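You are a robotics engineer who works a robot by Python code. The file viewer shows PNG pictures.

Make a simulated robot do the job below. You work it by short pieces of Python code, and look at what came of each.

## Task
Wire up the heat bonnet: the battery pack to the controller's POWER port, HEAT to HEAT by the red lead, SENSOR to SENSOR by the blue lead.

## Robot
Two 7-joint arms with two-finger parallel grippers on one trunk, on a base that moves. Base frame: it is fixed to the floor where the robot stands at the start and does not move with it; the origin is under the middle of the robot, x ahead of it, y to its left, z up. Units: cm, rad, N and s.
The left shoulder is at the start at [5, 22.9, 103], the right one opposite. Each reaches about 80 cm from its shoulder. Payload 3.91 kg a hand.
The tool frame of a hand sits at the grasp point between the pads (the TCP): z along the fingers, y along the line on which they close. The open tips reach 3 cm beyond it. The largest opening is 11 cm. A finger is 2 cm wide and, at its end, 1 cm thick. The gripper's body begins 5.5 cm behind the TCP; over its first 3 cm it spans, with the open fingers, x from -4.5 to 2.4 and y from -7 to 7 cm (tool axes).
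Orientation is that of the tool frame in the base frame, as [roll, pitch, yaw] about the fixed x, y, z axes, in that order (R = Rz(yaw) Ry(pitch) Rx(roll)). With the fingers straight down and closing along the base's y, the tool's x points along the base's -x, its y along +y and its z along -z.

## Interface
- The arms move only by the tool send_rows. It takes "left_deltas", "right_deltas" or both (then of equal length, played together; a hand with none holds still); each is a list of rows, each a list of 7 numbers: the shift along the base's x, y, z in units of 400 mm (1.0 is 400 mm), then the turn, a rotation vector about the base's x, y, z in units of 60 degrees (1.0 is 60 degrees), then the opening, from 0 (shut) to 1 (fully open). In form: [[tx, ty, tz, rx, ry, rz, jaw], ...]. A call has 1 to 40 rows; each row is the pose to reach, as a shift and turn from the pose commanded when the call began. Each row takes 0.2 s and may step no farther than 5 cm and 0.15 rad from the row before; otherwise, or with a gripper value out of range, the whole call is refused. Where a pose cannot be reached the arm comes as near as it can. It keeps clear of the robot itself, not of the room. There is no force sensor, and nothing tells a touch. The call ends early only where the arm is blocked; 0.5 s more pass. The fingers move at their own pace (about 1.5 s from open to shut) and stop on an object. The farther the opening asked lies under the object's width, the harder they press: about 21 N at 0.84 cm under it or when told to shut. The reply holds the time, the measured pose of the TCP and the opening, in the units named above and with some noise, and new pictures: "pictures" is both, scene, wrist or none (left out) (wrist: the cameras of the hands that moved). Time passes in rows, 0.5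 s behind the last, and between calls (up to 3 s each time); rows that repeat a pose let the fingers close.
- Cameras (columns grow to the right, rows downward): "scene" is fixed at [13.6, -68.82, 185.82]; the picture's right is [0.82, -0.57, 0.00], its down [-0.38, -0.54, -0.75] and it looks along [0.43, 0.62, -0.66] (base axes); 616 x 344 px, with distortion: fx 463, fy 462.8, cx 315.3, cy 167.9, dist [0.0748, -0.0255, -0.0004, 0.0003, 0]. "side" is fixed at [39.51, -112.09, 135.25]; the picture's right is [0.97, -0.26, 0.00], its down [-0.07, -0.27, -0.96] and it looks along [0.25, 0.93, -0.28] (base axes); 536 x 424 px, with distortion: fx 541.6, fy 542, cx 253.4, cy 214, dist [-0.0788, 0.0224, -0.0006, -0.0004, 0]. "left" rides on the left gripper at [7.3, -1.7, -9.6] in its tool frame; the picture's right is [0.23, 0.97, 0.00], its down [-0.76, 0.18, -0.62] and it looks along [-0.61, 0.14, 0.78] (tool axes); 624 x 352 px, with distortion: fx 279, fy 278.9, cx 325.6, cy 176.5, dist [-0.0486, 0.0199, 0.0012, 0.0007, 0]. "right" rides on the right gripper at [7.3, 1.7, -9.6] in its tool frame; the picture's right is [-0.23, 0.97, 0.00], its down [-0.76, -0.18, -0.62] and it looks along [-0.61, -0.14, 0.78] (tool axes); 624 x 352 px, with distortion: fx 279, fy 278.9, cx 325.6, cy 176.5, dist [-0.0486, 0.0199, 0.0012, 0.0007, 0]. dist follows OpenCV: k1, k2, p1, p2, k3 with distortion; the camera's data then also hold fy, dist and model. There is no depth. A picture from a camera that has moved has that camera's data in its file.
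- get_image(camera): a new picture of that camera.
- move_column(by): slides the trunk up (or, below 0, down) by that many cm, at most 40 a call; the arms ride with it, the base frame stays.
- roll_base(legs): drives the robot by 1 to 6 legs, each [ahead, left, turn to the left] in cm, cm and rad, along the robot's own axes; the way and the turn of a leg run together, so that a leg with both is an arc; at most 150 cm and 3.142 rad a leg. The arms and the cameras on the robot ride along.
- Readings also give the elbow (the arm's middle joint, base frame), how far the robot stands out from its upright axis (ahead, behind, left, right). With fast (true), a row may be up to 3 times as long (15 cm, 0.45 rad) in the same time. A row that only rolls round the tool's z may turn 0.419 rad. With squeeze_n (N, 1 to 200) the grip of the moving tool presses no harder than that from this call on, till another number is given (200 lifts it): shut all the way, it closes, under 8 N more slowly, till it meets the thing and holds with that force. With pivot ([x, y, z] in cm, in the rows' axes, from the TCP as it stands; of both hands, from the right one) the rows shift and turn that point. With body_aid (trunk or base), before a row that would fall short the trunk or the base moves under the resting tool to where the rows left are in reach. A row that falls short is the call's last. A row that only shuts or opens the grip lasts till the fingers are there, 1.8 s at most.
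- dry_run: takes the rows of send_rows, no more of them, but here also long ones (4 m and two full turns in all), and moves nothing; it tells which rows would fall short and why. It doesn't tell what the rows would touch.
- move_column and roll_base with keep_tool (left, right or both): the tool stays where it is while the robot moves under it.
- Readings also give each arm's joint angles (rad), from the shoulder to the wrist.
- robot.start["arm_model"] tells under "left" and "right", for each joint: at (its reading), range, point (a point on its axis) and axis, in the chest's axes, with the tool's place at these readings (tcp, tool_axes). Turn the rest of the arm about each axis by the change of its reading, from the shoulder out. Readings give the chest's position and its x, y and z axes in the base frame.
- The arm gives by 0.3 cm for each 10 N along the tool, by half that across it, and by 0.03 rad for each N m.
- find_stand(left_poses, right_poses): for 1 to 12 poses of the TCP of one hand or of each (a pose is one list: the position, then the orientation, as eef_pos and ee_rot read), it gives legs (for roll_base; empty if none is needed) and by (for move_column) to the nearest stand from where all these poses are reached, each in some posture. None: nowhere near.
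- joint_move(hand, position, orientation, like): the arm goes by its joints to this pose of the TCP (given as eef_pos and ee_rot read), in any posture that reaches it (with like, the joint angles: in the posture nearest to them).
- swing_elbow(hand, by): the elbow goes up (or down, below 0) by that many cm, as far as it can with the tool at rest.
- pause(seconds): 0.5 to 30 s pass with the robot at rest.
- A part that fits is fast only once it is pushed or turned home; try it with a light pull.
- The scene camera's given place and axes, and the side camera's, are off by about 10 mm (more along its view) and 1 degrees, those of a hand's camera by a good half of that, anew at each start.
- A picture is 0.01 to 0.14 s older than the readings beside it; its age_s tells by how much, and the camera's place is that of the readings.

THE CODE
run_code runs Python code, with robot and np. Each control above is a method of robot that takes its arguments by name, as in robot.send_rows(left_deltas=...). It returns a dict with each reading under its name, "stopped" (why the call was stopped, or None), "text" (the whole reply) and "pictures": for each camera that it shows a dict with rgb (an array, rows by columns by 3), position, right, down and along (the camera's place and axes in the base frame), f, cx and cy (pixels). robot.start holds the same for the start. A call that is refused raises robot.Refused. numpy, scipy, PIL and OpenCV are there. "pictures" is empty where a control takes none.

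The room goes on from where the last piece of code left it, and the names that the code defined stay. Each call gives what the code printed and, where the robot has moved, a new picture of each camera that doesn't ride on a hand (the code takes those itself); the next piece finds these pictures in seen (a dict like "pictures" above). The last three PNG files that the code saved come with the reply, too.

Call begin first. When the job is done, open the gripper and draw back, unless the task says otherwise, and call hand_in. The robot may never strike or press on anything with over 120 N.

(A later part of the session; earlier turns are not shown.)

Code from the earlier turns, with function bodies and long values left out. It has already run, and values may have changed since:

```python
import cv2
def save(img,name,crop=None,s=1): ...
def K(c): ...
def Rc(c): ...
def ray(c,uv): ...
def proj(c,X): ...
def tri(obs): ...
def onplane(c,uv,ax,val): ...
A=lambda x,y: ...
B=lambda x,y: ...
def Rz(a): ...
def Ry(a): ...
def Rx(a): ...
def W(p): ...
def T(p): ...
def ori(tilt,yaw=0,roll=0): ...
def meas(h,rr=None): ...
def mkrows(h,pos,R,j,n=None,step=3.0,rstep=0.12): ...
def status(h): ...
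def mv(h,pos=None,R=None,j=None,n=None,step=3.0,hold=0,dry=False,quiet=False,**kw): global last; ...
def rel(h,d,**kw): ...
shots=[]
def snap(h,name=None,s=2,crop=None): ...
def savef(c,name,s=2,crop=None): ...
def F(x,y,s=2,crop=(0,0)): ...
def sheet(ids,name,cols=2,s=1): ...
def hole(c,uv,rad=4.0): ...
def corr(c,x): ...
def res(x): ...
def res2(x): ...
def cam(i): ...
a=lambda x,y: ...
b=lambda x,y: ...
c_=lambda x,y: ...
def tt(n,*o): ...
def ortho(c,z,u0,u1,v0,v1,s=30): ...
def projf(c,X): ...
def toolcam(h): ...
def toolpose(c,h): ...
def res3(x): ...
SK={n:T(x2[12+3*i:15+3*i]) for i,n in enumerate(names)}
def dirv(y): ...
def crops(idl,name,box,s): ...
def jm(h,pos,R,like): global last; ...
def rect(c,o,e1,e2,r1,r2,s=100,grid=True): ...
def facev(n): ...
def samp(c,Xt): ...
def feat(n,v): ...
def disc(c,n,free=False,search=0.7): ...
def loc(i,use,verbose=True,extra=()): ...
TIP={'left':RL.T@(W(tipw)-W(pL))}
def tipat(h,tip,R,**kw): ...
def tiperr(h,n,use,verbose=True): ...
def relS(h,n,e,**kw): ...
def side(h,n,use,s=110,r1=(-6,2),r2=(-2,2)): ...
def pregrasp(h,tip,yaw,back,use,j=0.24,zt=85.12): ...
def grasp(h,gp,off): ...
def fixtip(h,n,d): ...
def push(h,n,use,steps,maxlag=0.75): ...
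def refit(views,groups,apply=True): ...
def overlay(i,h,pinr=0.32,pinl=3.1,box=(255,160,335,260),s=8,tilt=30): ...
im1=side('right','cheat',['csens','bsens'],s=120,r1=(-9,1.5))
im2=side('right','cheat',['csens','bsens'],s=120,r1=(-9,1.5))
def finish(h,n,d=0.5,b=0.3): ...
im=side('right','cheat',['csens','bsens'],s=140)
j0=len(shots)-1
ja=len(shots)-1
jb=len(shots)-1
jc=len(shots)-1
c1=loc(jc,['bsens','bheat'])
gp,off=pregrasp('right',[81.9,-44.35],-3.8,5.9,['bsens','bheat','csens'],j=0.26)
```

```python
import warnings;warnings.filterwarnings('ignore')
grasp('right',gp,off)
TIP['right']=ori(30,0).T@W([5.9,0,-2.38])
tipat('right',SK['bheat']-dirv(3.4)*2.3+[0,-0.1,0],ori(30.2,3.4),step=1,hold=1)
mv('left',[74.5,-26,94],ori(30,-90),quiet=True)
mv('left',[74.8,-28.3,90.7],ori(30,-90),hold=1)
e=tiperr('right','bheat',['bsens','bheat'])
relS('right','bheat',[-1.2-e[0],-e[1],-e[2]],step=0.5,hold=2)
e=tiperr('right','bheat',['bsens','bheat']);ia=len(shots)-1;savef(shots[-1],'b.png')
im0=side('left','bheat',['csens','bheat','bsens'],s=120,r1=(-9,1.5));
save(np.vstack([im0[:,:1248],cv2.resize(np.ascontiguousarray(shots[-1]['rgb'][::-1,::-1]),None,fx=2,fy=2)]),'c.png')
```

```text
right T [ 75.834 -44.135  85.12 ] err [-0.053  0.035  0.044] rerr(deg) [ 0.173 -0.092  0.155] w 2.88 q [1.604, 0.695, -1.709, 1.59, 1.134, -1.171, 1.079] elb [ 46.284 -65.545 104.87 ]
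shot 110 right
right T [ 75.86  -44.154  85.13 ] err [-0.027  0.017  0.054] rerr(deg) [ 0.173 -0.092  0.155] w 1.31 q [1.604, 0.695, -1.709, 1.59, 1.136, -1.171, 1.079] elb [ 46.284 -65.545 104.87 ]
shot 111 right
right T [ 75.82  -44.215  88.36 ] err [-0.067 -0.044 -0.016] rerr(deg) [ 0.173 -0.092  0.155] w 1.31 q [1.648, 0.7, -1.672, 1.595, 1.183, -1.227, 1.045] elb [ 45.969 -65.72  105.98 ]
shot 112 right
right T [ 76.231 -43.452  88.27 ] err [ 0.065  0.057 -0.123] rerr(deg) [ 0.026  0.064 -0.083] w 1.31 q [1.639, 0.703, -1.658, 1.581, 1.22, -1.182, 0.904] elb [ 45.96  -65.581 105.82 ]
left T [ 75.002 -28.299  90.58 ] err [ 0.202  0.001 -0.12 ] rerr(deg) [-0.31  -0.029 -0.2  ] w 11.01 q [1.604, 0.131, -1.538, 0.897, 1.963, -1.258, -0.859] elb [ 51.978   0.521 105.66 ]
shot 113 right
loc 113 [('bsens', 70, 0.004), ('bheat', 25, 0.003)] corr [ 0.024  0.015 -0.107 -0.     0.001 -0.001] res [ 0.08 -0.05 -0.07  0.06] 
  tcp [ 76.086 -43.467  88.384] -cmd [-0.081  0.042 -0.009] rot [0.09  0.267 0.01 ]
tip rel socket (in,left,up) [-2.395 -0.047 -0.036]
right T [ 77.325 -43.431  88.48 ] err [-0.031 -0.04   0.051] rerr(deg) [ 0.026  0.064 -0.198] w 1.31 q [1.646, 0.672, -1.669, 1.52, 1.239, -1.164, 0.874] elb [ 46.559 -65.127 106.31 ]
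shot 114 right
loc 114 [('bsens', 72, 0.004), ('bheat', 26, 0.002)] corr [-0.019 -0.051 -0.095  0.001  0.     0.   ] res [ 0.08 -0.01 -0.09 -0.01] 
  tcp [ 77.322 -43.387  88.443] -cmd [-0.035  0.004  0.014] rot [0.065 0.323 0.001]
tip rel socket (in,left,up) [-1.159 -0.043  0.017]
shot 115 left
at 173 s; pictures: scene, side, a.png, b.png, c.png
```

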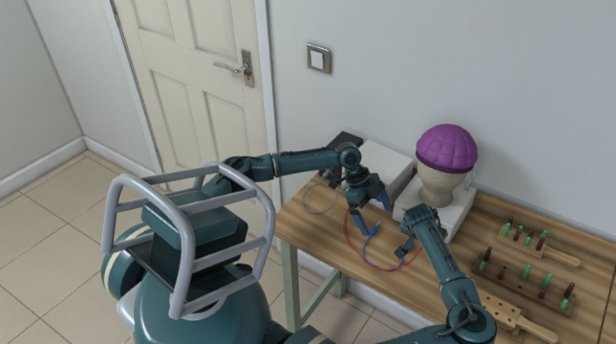

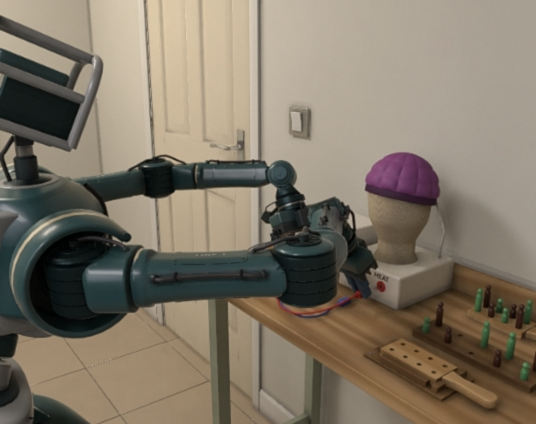

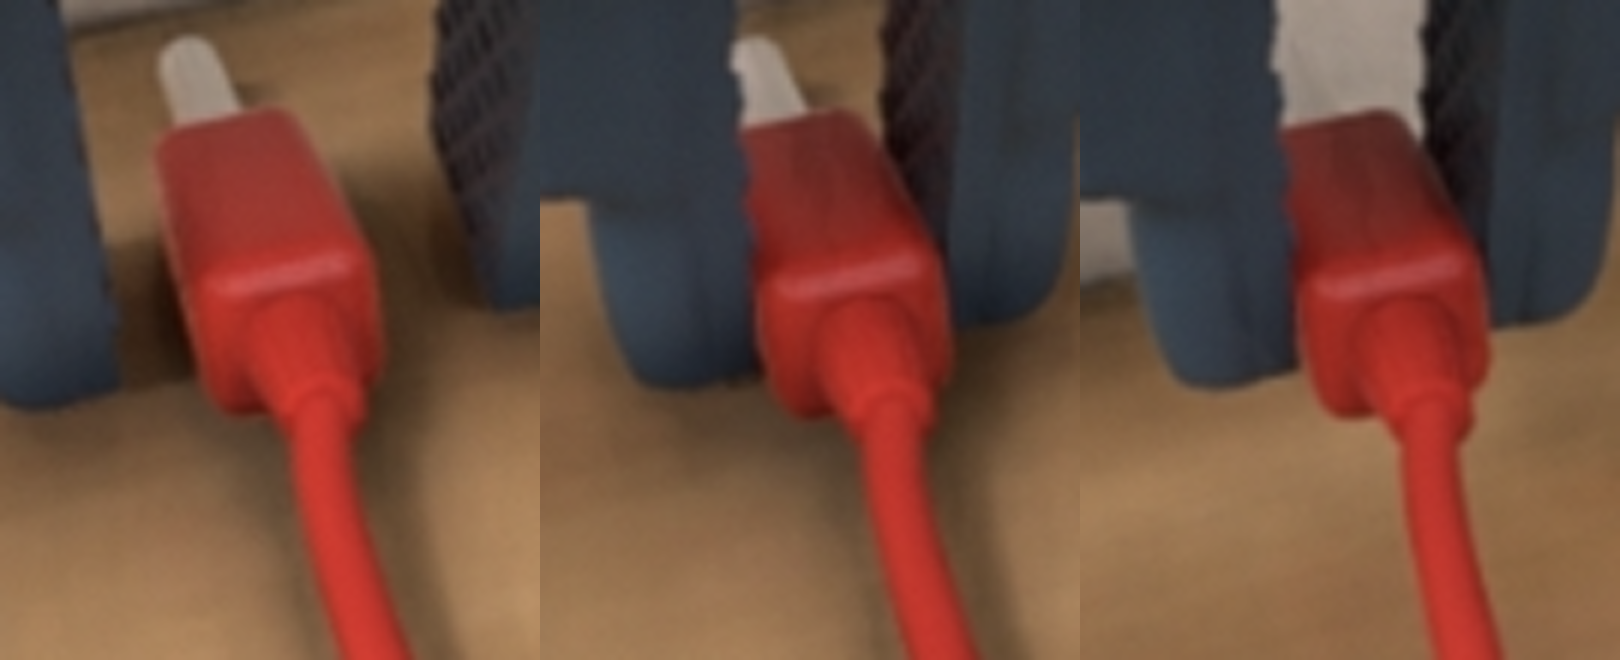

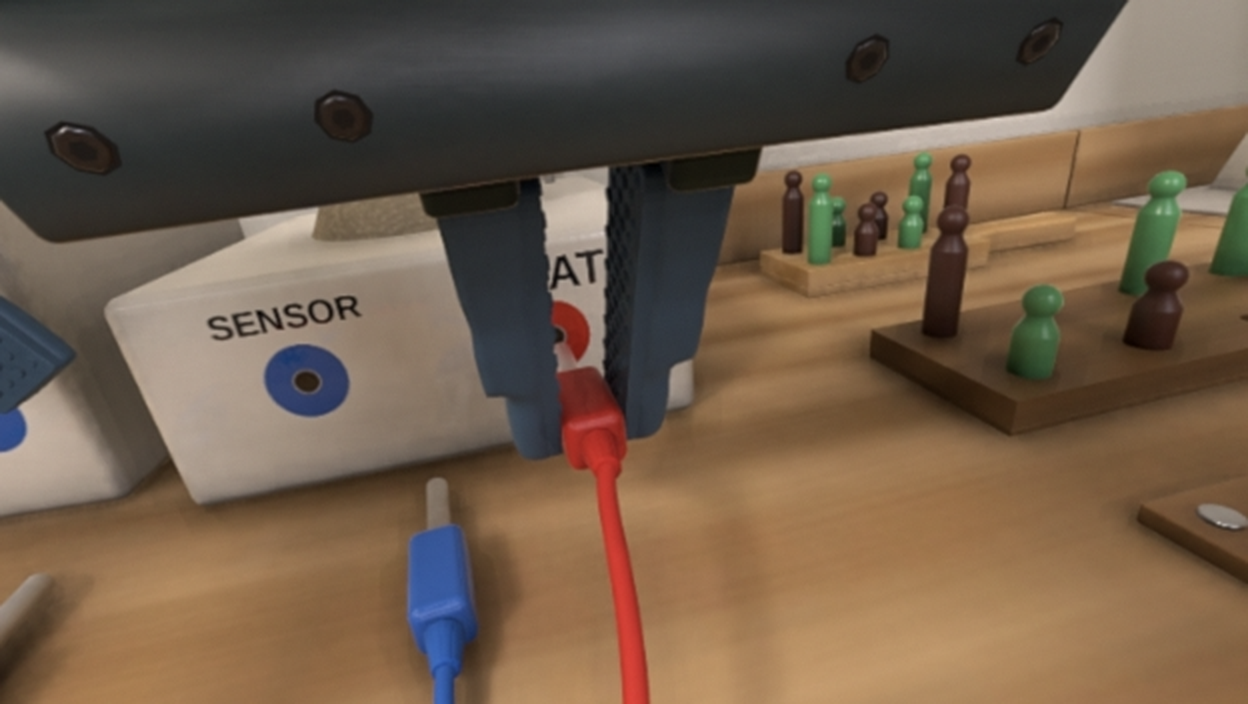

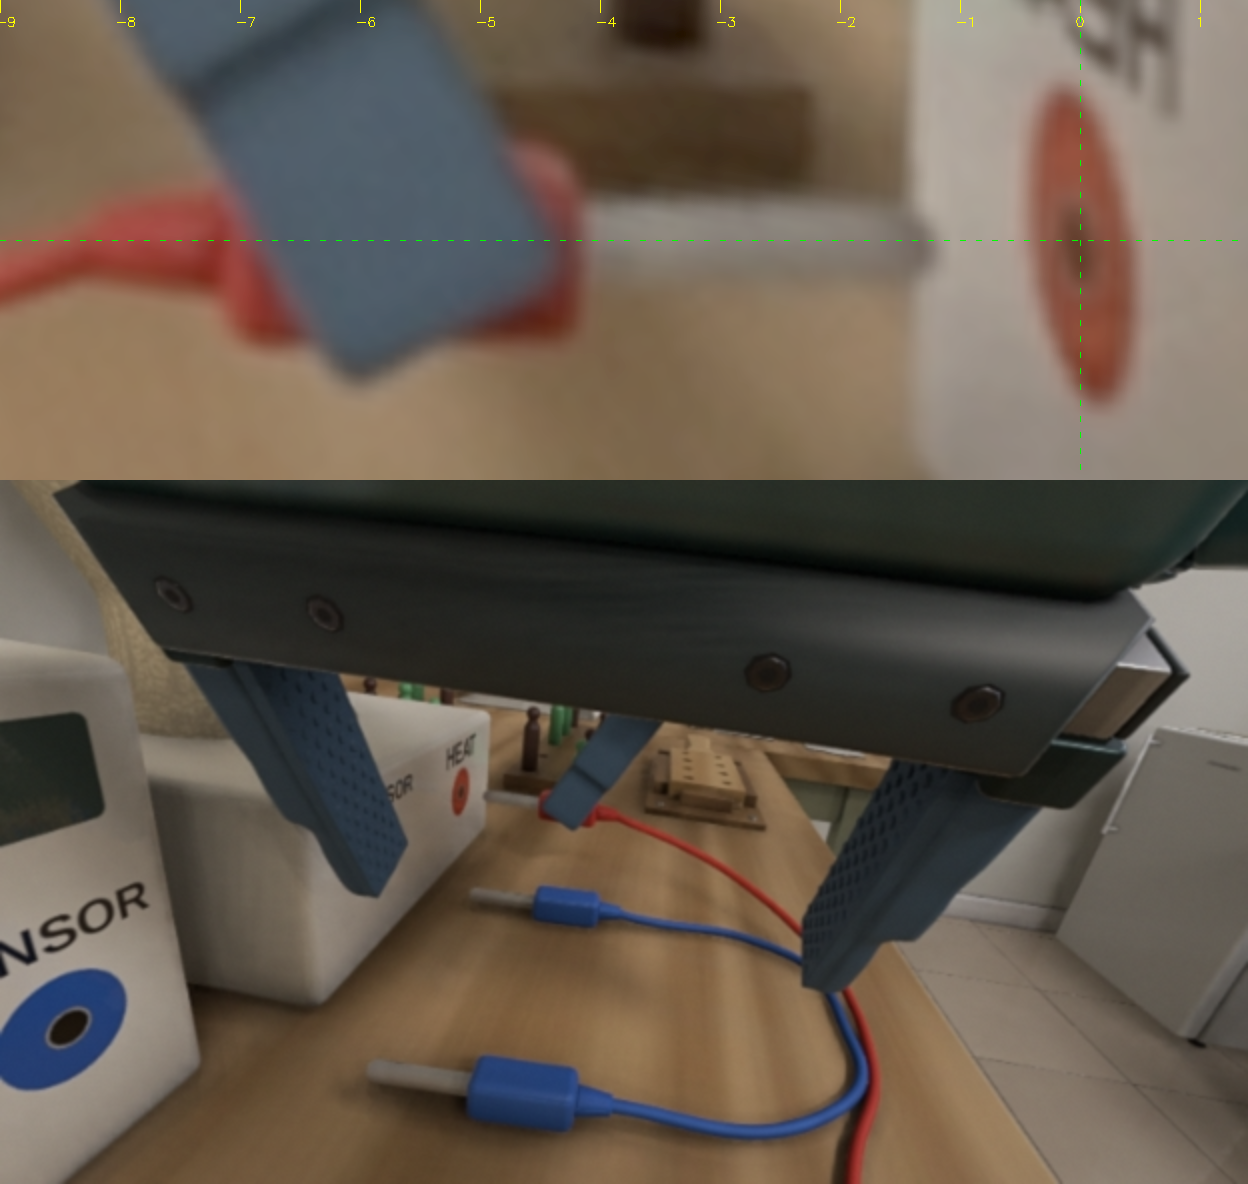

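```python
def approach(h,n,use,e):
    relS(h,n,[-0.6-e[0],-e[1]*.8,-e[2]*.8],step=0.3,hold=2,quiet=True)
    e=tiperr(h,n,use,False)
    relS(h,n,[-0.2-e[0],-e[1]*.7,-e[2]*.7],step=0.2,hold=2,quiet=True)
    return tiperr(h,n,use,False)
e=approach('right','bheat',['bsens','bheat'],e);ia=len(shots)-1
save(overlay(ia,'right',box=(250,145,330,245)),'b.png')
if np.hypot(e[1],e[2])<0.09:
    e=push('right','bheat',['bsens'],[[0.15,-e[1]*.7,-e[2]*.7],0.5,0.6,0.6,0.6,0.5,0.4],0.5)
im1=side('left','bheat',['csens','bheat'],s=120,r1=(-9,1.5));save(im1,'a.png')
```

```text
shot 116 right
tip rel socket (in,left,up) [-0.516  0.045  0.028]
shot 117 right
tip rel socket (in,left,up) [-0.195 -0.057  0.02 ]
shot 118 right
tip rel socket (in,left,up) [-0.084  0.014 -0.023]
   lag -0.01 rot [ 0.163  0.284 -0.056]
shot 119 right
tip rel socket (in,left,up) [ 0.381  0.022 -0.034]
   lag 0.02 rot [0.026 0.272 0.036]
shot 120 right
tip rel socket (in,left,up) [ 1.04   0.036 -0.019]
   lag -0.03 rot [0.201 0.187 0.297]
shot 121 right
tip rel socket (in,left,up) [1.507 0.028 0.009]
   lag 0.1 rot [0.121 0.284 0.011]
shot 122 right
tip rel socket (in,left,up) [ 2.07   0.072 -0.038]
   lag 0.13 rot [-0.022  0.427 -0.007]
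shot 123 right
tip rel socket (in,left,up) [ 2.254 -0.006  0.026]
   lag 0.44 rot [0.123 0.478 0.1  ]
shot 124 right
tip rel socket (in,left,up) [ 2.656 -0.     0.017]
   lag 0.44 rot [ 0.008  0.518 -0.193]
shot 125 left
at 184 s; pictures: scene, side, b.png, a.png
```

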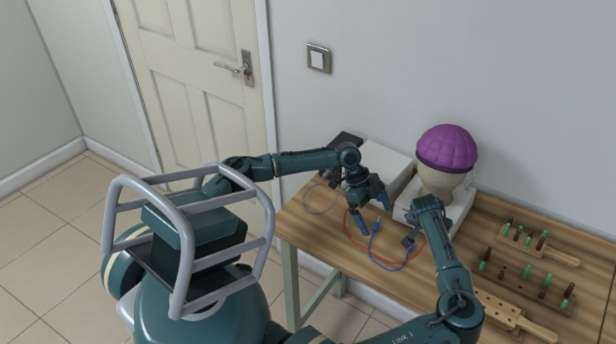

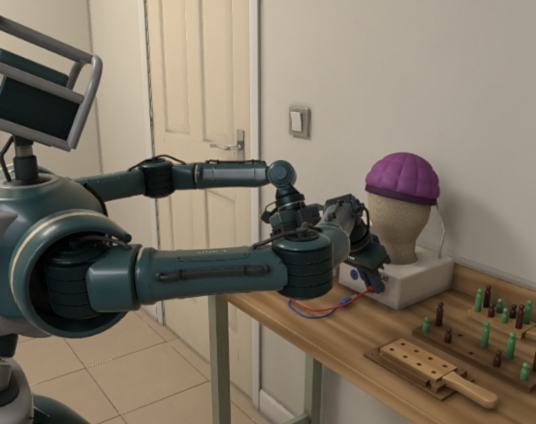

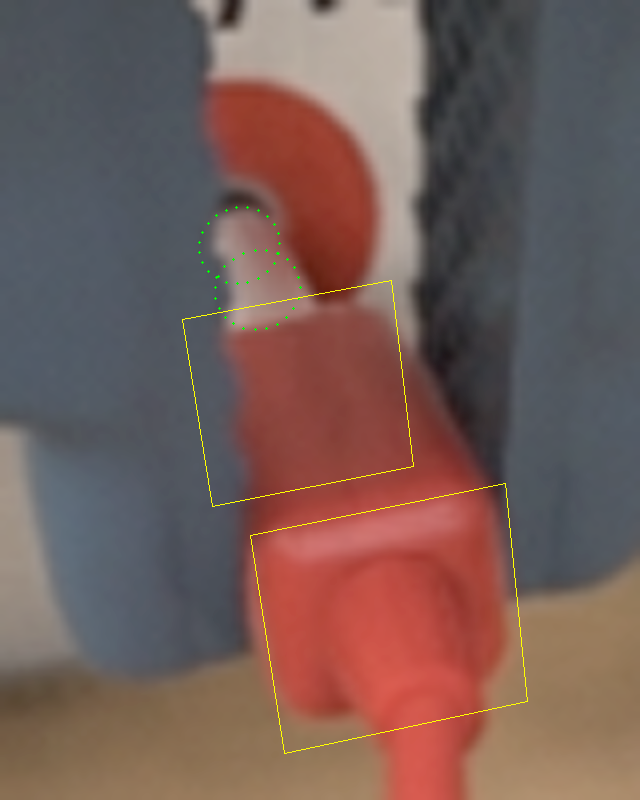

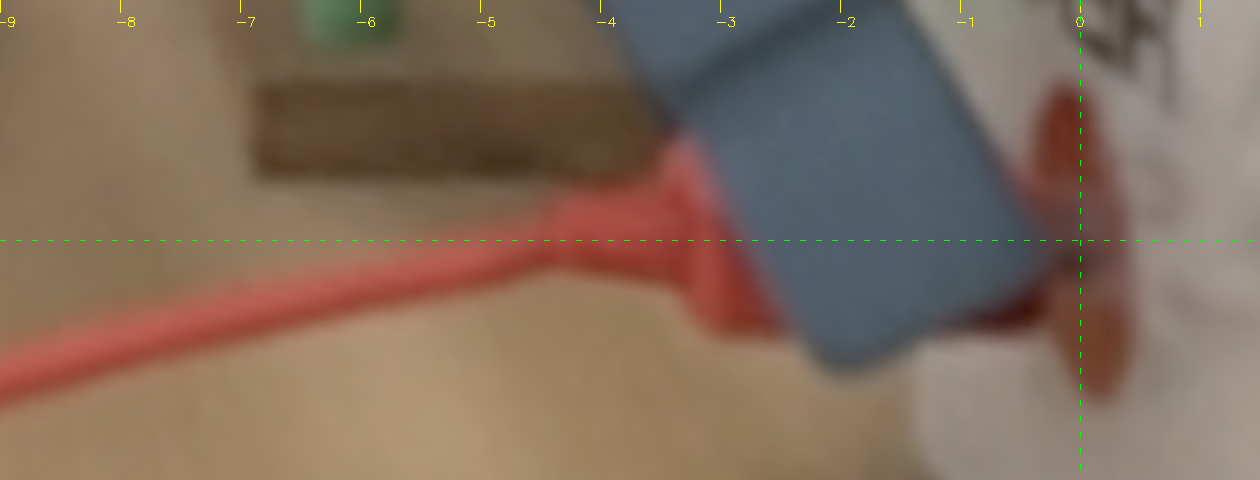

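```python
e=push('right','bheat',['bsens'],[0.3,0.2,0.15],0.65)
im1=side('left','bheat',['csens','bheat'],s=120,r1=(-9,1.5));save(im1,'a.png');savef(shots[-1],'b.png')
```

```text
shot 126 right
tip rel socket (in,left,up) [ 3.102  0.04  -0.013]
   lag 0.29 rot [-0.032  0.453  0.013]
shot 127 right
tip rel socket (in,left,up) [ 3.15   0.054 -0.027]
   lag 0.44 rot [-0.147  0.61  -0.018]
shot 128 right
tip rel socket (in,left,up) [3.045 0.004 0.02 ]
   lag 0.69 rot [-0.202  0.767 -0.06 ]
shot 129 left
at 187 s; pictures: scene, side, a.png, b.png
```

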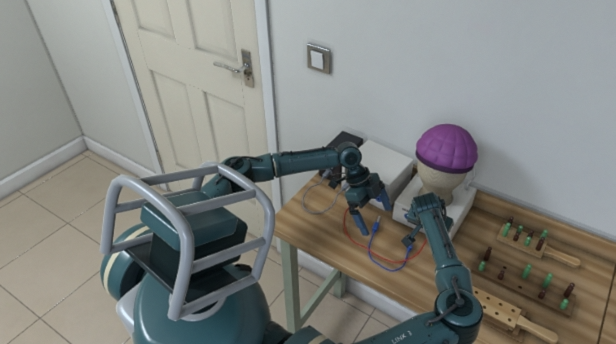

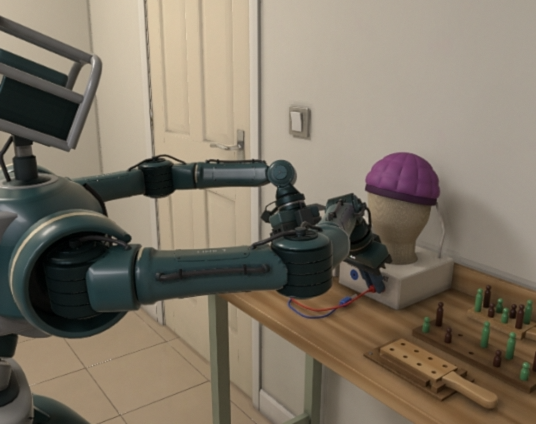

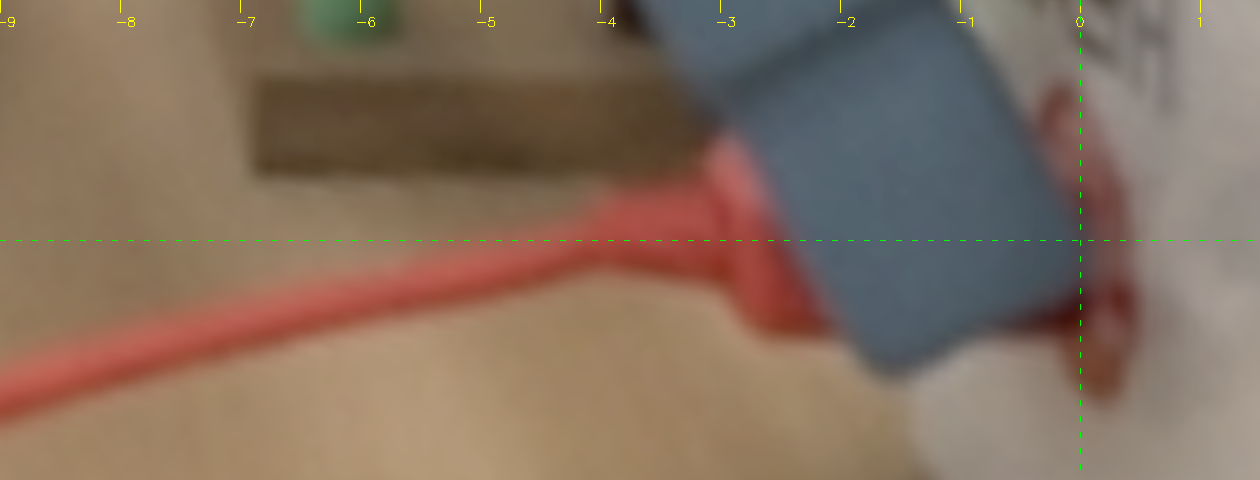

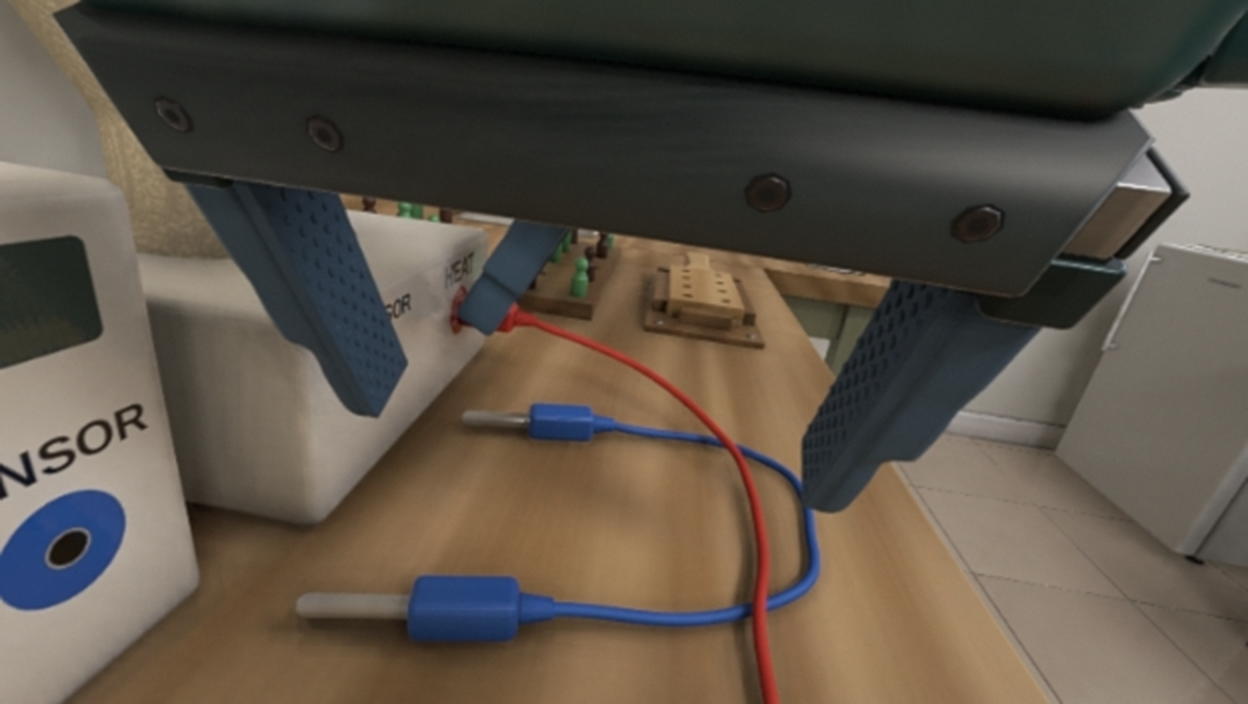

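```python
e=push('right','bheat',['bsens'],[-0.5,-0.2,-0.1],1)
finish('right','bheat',0.55,0.35)
im=side('left','bheat',['csens','bheat'],s=140);save(im,'a.png');j0=len(shots)-1
mv('left',[73,-24,95],ori(30,-80),quiet=True)
mv('left',[70,-12,97],ori(25,-35),quiet=True,hold=2);snap('left');ja=len(shots)-1
mv('right',[70,-34,96],ori(20,0),j=1,hold=3,quiet=True);snap('right');jb=len(shots)-1
mv('right',[74,-32,92],ori(8,5),hold=2,quiet=True);snap('right');jc=len(shots)-1
sheet([j0,ja,jb,jc],'b.png')
refit({j0:['csens','bheat'],ja:['pow','cheat','csens','bsens','bheat'],jb:['pow','cheat','csens','bsens','bheat'],jc:['cheat','csens','bsens','bheat']},['ctl','bon'],apply=False)
c1=loc(jc,['csens','bsens','bheat']);save(ortho(c1,82.72,66,85,-46,-20,40),'c.png')
```

```text
shot 130 right
tip rel socket (in,left,up) [3.068 0.016 0.003]
   lag 0.18 rot [-0.009  0.438 -0.087]
shot 131 right
tip rel socket (in,left,up) [3.058 0.009 0.03 ]
   lag 0.01 rot [ 0.043 -0.074 -0.005]
shot 132 right
tip rel socket (in,left,up) [3.058 0.009 0.031]
   lag -0.09 rot [ 0.049 -0.109  0.012]
right T [ 74.288 -43.547  94.36 ] err [ 0.154 -0.008 -0.021] rerr(deg) [-0.036  0.118 -0.117] w 3.01 q [1.756, 0.738, -1.627, 1.656, 1.306, -1.29, 0.906] elb [ 44.923 -66.645 109.34 ]
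shot 133 left
shot 134 left
shot 135 right
shot 136 right
[(133, 'csens'), (133, 'bheat'), (134, 'pow'), (134, 'cheat'), (134, 'csens'), (134, 'bsens'), (135, 'pow'), (135, 'csens'), (135, 'bsens'), (135, 'bheat'), (136, 'csens'), (136, 'bsens')]
shift [[ 0.064 -0.029 -0.133]
 [ 0.047 -0.034 -0.362]] sd [[0.054 0.045 0.169]
 [0.056 0.051 0.242]] rms 0.0375126044564534
loc 136 [('csens', 72, 0.004), ('bsens', 64, 0.003), ('bheat', 20, 0.004)] corr [ 0.056  0.026 -0.03  -0.001  0.003  0.002] res [ 0.08  0.09 -0.11 -0.09  0.06  0.01] 
  tcp [ 74.19  -31.992  92.07 ] -cmd [0.19  0.008 0.07 ] rot [0.13  0.163 0.037]
at 201 s; pictures: scene, side, a.png, b.png, c.png
```

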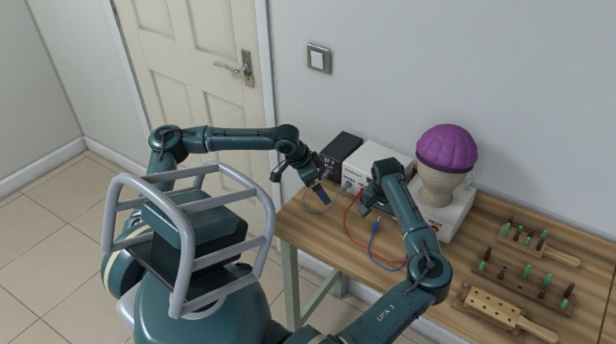

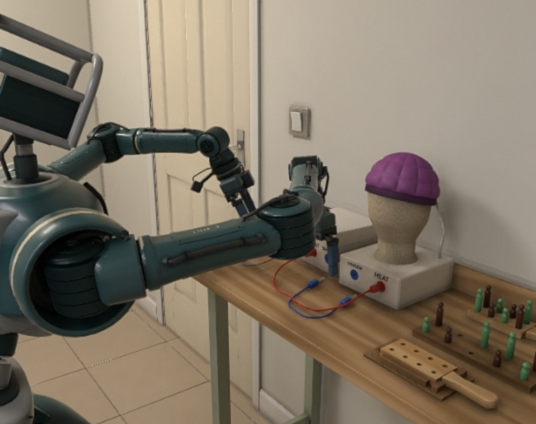

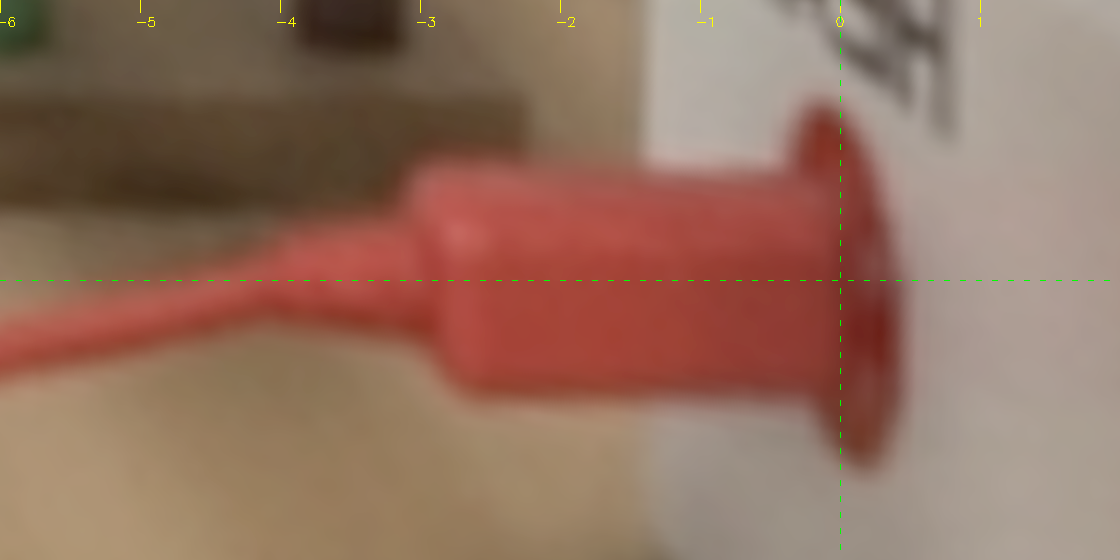

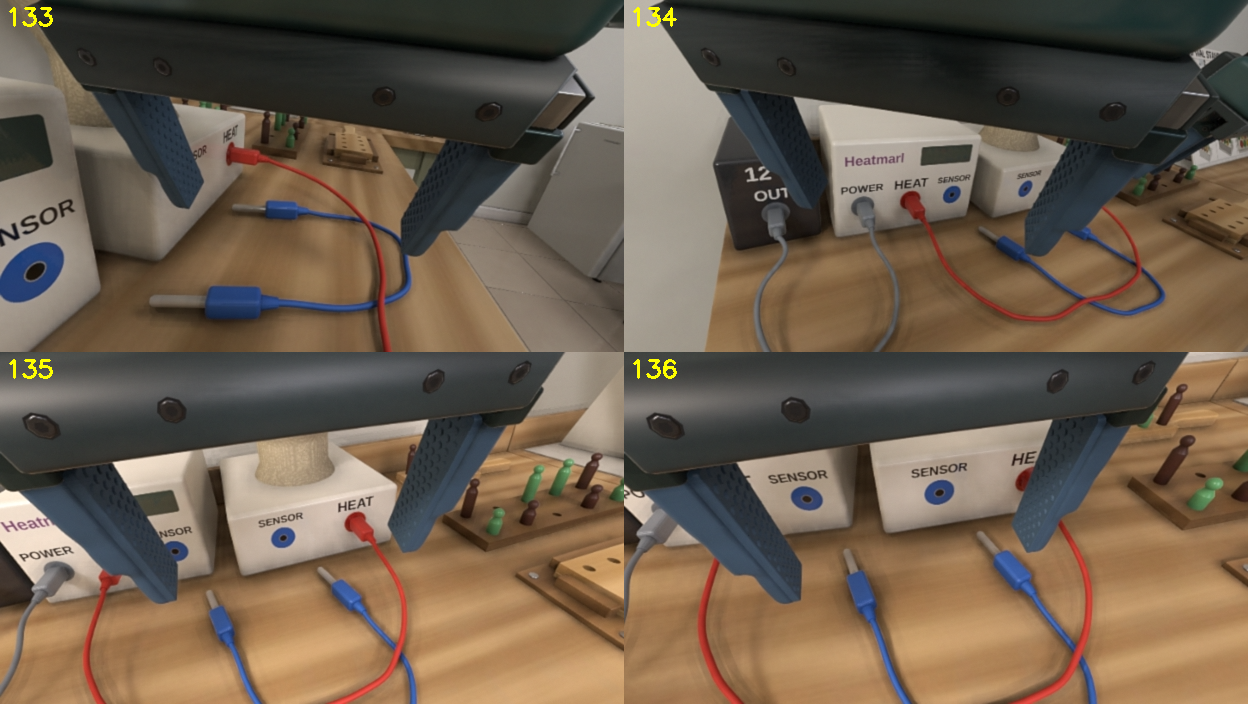

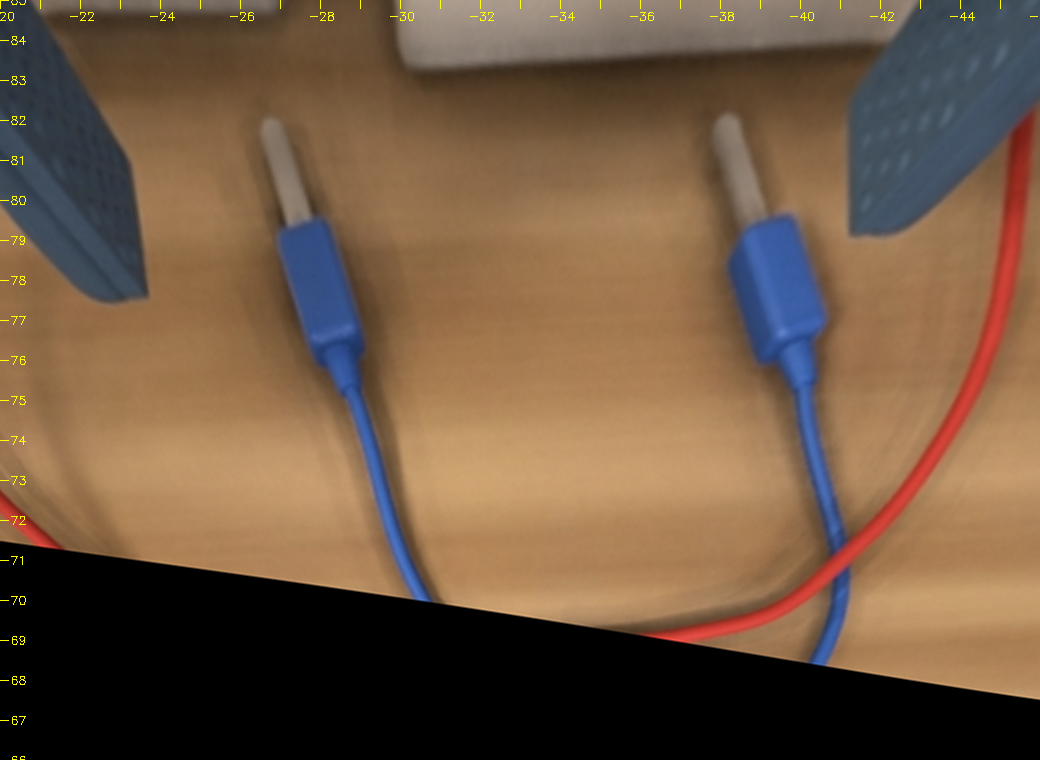

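```python
mv('left',[73,-6,96],ori(30,-75),quiet=True)
gp,off=pregrasp('right',[82.02,-26.7],16.8,5.9,['bsens','csens','cheat'],j=0.26)
print(gp,off)
```

```text
shot 137 right
loc 137 [('bsens', 64, 0.002), ('csens', 29, 0.003), ('cheat', 32, 0.005)] corr [-0.008  0.038  0.065 -0.001  0.001  0.001] res [ 0.1   0.   -0.3  -0.09  0.15  0.11] 
  tcp [ 76.349 -28.481  86.958] -cmd [-0.022 -0.076  0.038] rot [ 0.176 -0.009  0.17 ]
[ 76.372 -28.405  85.12 ] [-0.022 -0.076  0.038]
at 205 s; pictures: scene, side, a.png
```

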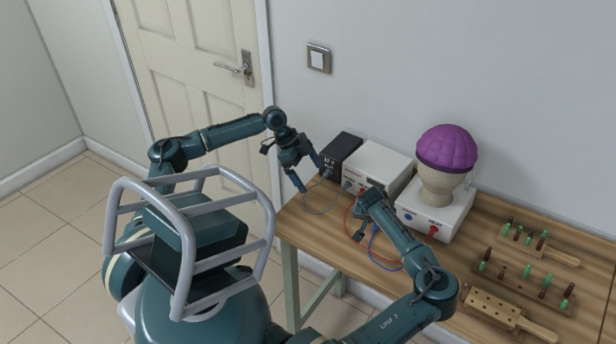

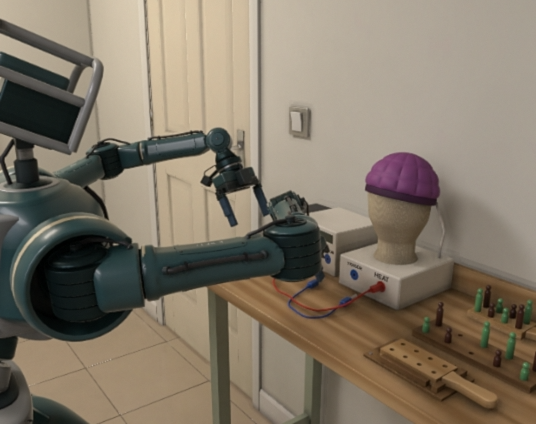

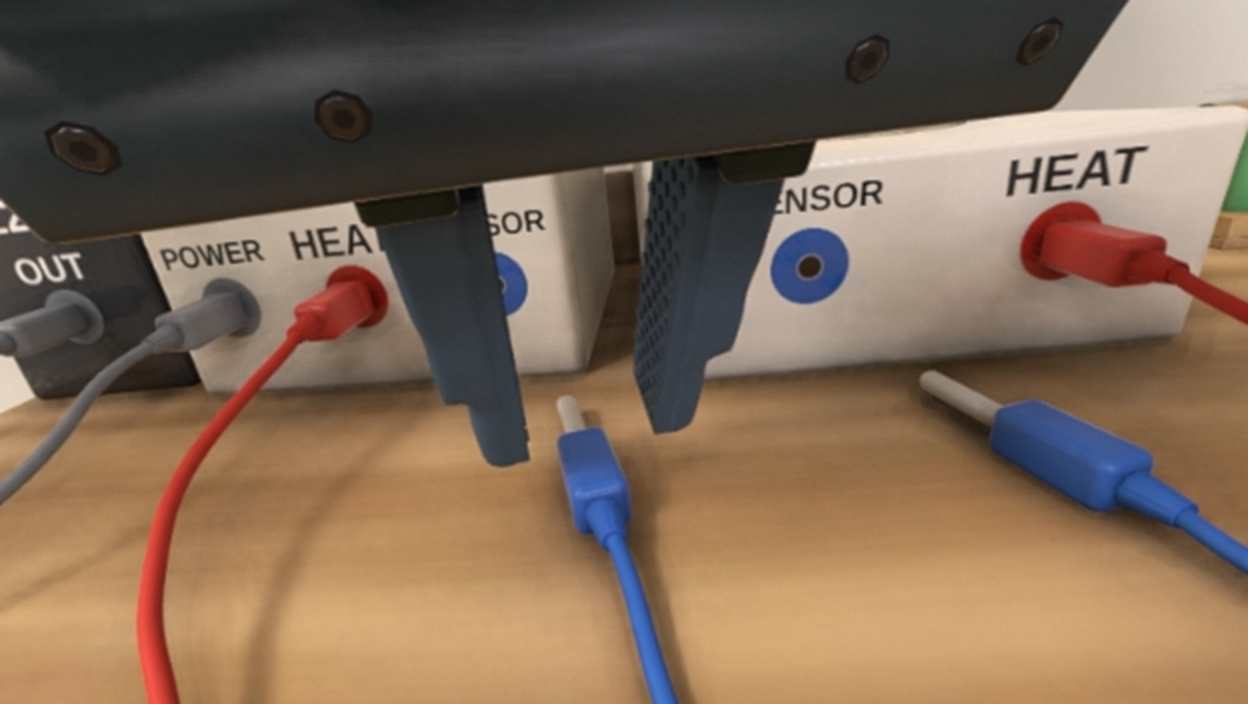

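```python
grasp('right',gp,off)
TIP['right']=ori(30,0).T@W([5.9,0,-2.38])
tipat('right',SK['csens']-dirv(-0.75)*2.5,ori(30.2,-0.75),step=1,hold=1)
mv('left',[75.5,-9.5,91.5],ori(28,-90),hold=1)
e=tiperr('right','csens',['bsens','csens','cheat'])
relS('right','csens',[-1.2-e[0],-e[1],-e[2]],step=0.5,hold=2)
e=tiperr('right','csens',['bsens','csens','cheat']);ia=len(shots)-1;savef(shots[-1],'b.png')
im0=side('left','csens',['csens','cheat','pow','bsens'],s=120,r1=(-9,1.5));
save(np.vstack([im0[:,:1248],cv2.resize(np.ascontiguousarray(shots[-1]['rgb'][::-1,::-1]),None,fx=2,fy=2)]),'c.png')
```

```text
right T [ 76.294 -28.485  85.15 ] err [-0.1   -0.155  0.056] rerr(deg) [ 0.115 -0.109  0.125] w 2.89 q [1.602, 0.356, -1.693, 1.417, 1.222, -1.101, 0.876] elb [ 50.582 -56.287 104.67 ]
shot 138 right
right T [ 76.294 -28.485  85.14 ] err [-0.1   -0.155  0.046] rerr(deg) [ 0.004 -0.083  0.067] w 1.32 q [1.602, 0.356, -1.693, 1.417, 1.222, -1.101, 0.876] elb [ 50.582 -56.287 104.67 ]
shot 139 right
right T [ 76.302 -28.288  88.7  ] err [-0.092  0.041  0.306] rerr(deg) [ 0.004 -0.083  0.067] w 1.32 q [1.648, 0.356, -1.653, 1.412, 1.267, -1.157, 0.846] elb [ 50.72 -56.11 105.81]
shot 140 right
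right T [ 76.655 -23.889  88.4  ] err [-0.039  0.066  0.026] rerr(deg) [-0.078  0.063  0.051] w 1.32 q [1.656, 0.143, -1.682, 1.26, 1.19, -1.29, 1.206] elb [ 52.016 -49.552 106.67 ]
left T [75.387 -9.613 91.54 ] err [-0.113 -0.113  0.04 ] rerr(deg) [ 0.269 -0.03  -0.03 ] w 11.01 q [1.627, 0.539, -1.532, 1.072, 2.0, -1.405, -1.056] elb [ 48.81   12.587 105.92 ]
shot 141 right
loc 141 [('bsens', 60, 0.004), ('csens', 27, 0.006), ('cheat', 36, 0.007)] corr [0.023 0.004 0.    0.    0.002 0.001] res [ 0.11 -0.04 -0.4   0.03  0.21  0.01] 
  tcp [ 76.611 -23.941  88.466] -cmd [-0.083  0.014  0.091] rot [ 0.068 -0.06   0.325]
tip rel socket (in,left,up) [-2.581  0.051  0.098]
right T [ 78.063 -24.038  88.29 ] err [-0.012 -0.015  0.013] rerr(deg) [-0.078  0.063  0.051] w 1.32 q [1.644, 0.122, -1.677, 1.185, 1.196, -1.271, 1.154] elb [ 51.947 -48.956 106.71 ]
shot 142 right
loc 142 [('bsens', 65, 0.003), ('csens', 26, 0.008), ('cheat', 41, 0.006)] corr [-0.142 -0.006  0.106  0.001  0.     0.002] res [ 0.15 -0.08 -0.61  0.09  0.16 -0.01] 
  tcp [ 78.043 -24.075  88.332] -cmd [-0.032 -0.052  0.055] rot [ 0.034 -0.018  0.187]
tip rel socket (in,left,up) [-1.149 -0.081 -0.04 ]
shot 143 left
at 212 s; pictures: scene, side, a.png, b.png, c.png
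```

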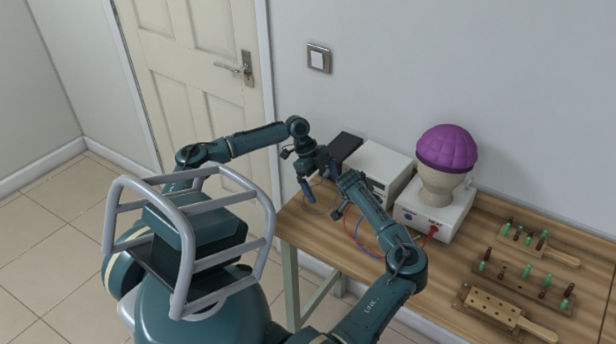

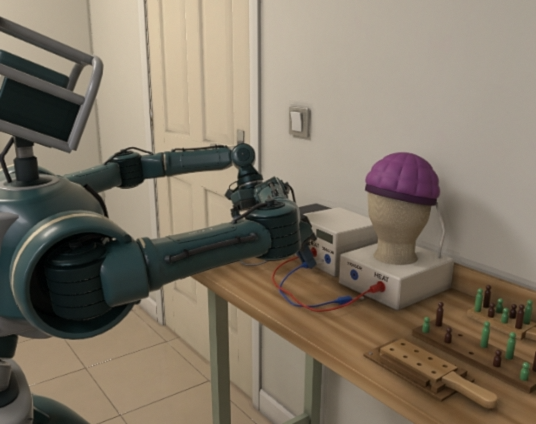

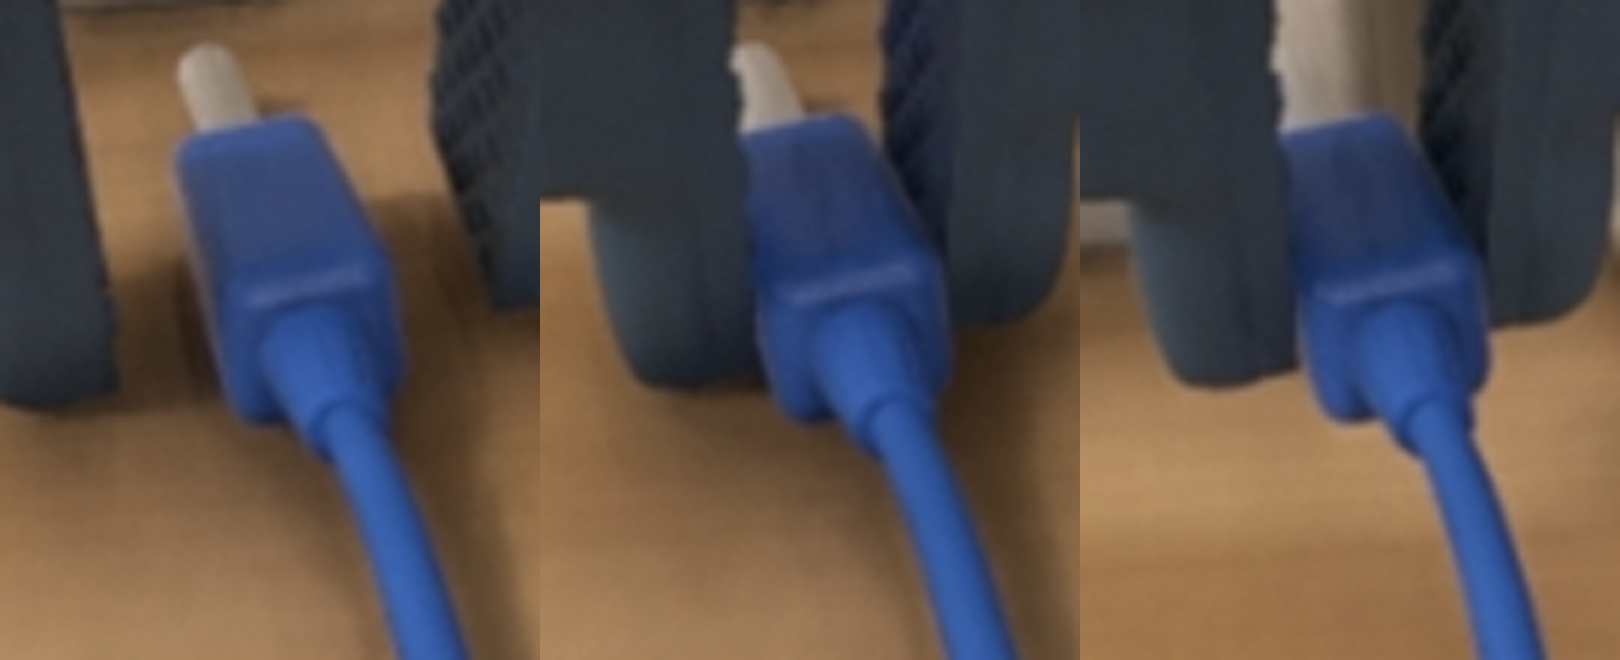

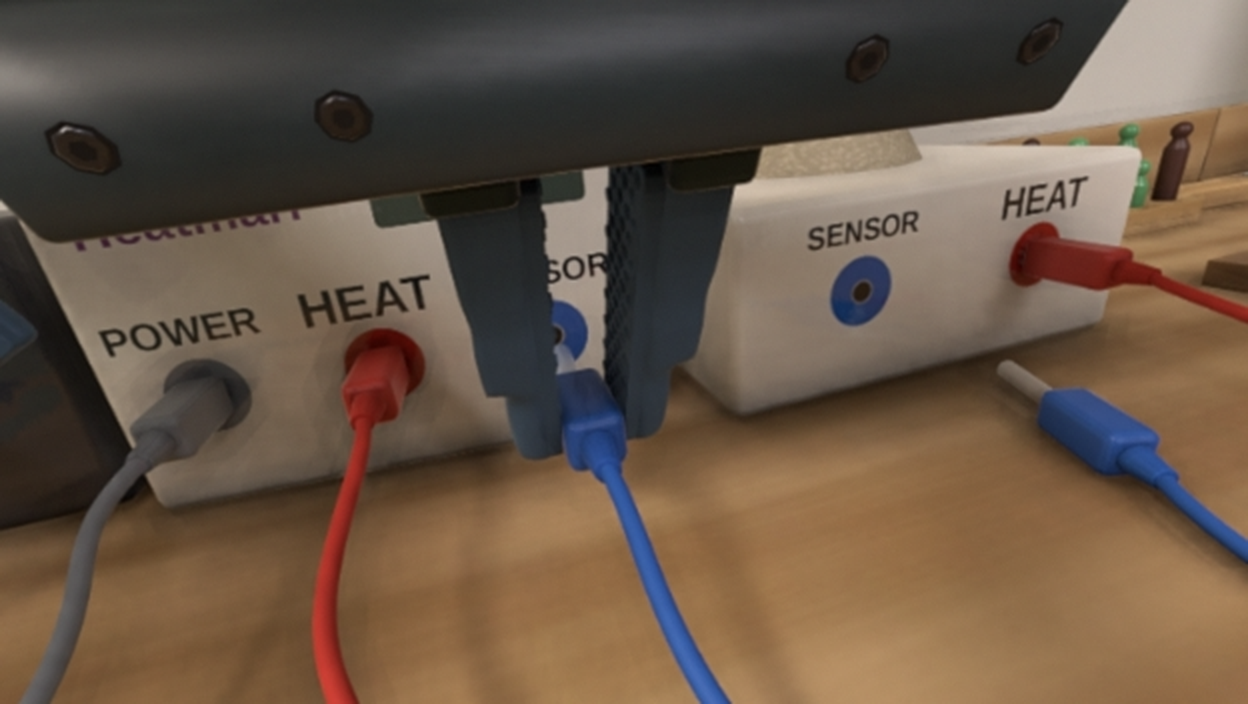

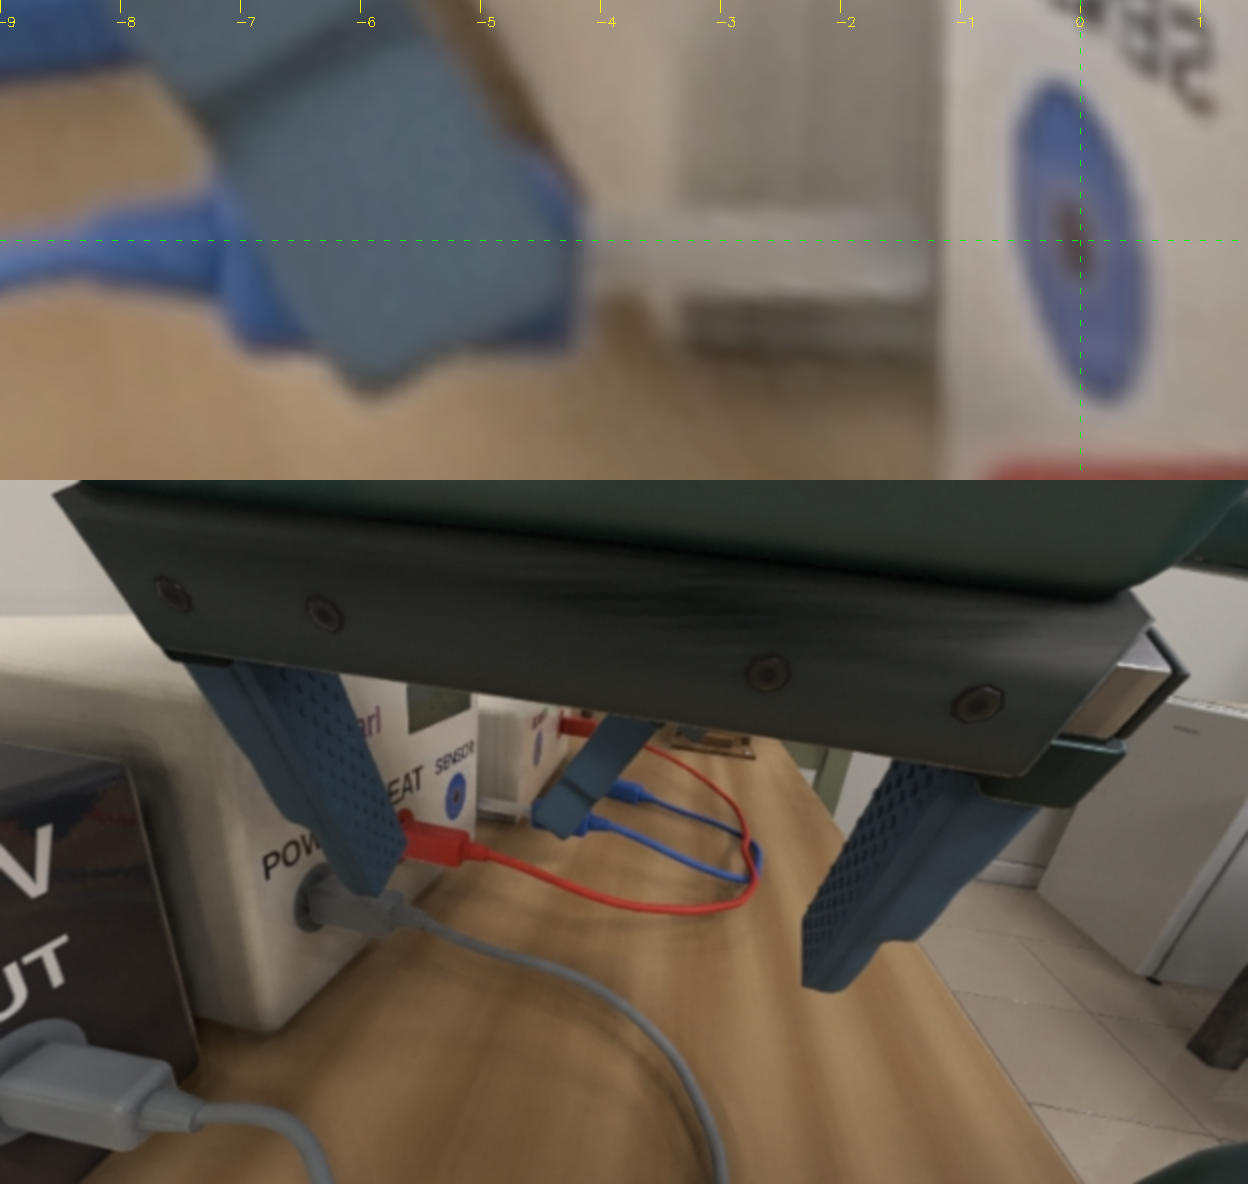

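```python
fixtip('right','csens',[-0.05,0,-0.06]);e=e+[-0.05,0,-0.06]
e=approach('right','csens',['bsens','csens','cheat'],e);ia=len(shots)-1
save(overlay(ia,'right',box=(250,145,330,245)),'b.png')
im1=side('left','csens',['csens','cheat','pow','bsens'],s=120,r1=(-9,1.5));save(im1,'a.png')
```

```text
[-3.846 -0.     5.038]
shot 144 right
tip rel socket (in,left,up) [-0.648  0.017 -0.004]
shot 145 right
tip rel socket (in,left,up) [-0.091 -0.06  -0.107]
shot 146 left
at 215 s; pictures: scene, side, b.png, a.png
```

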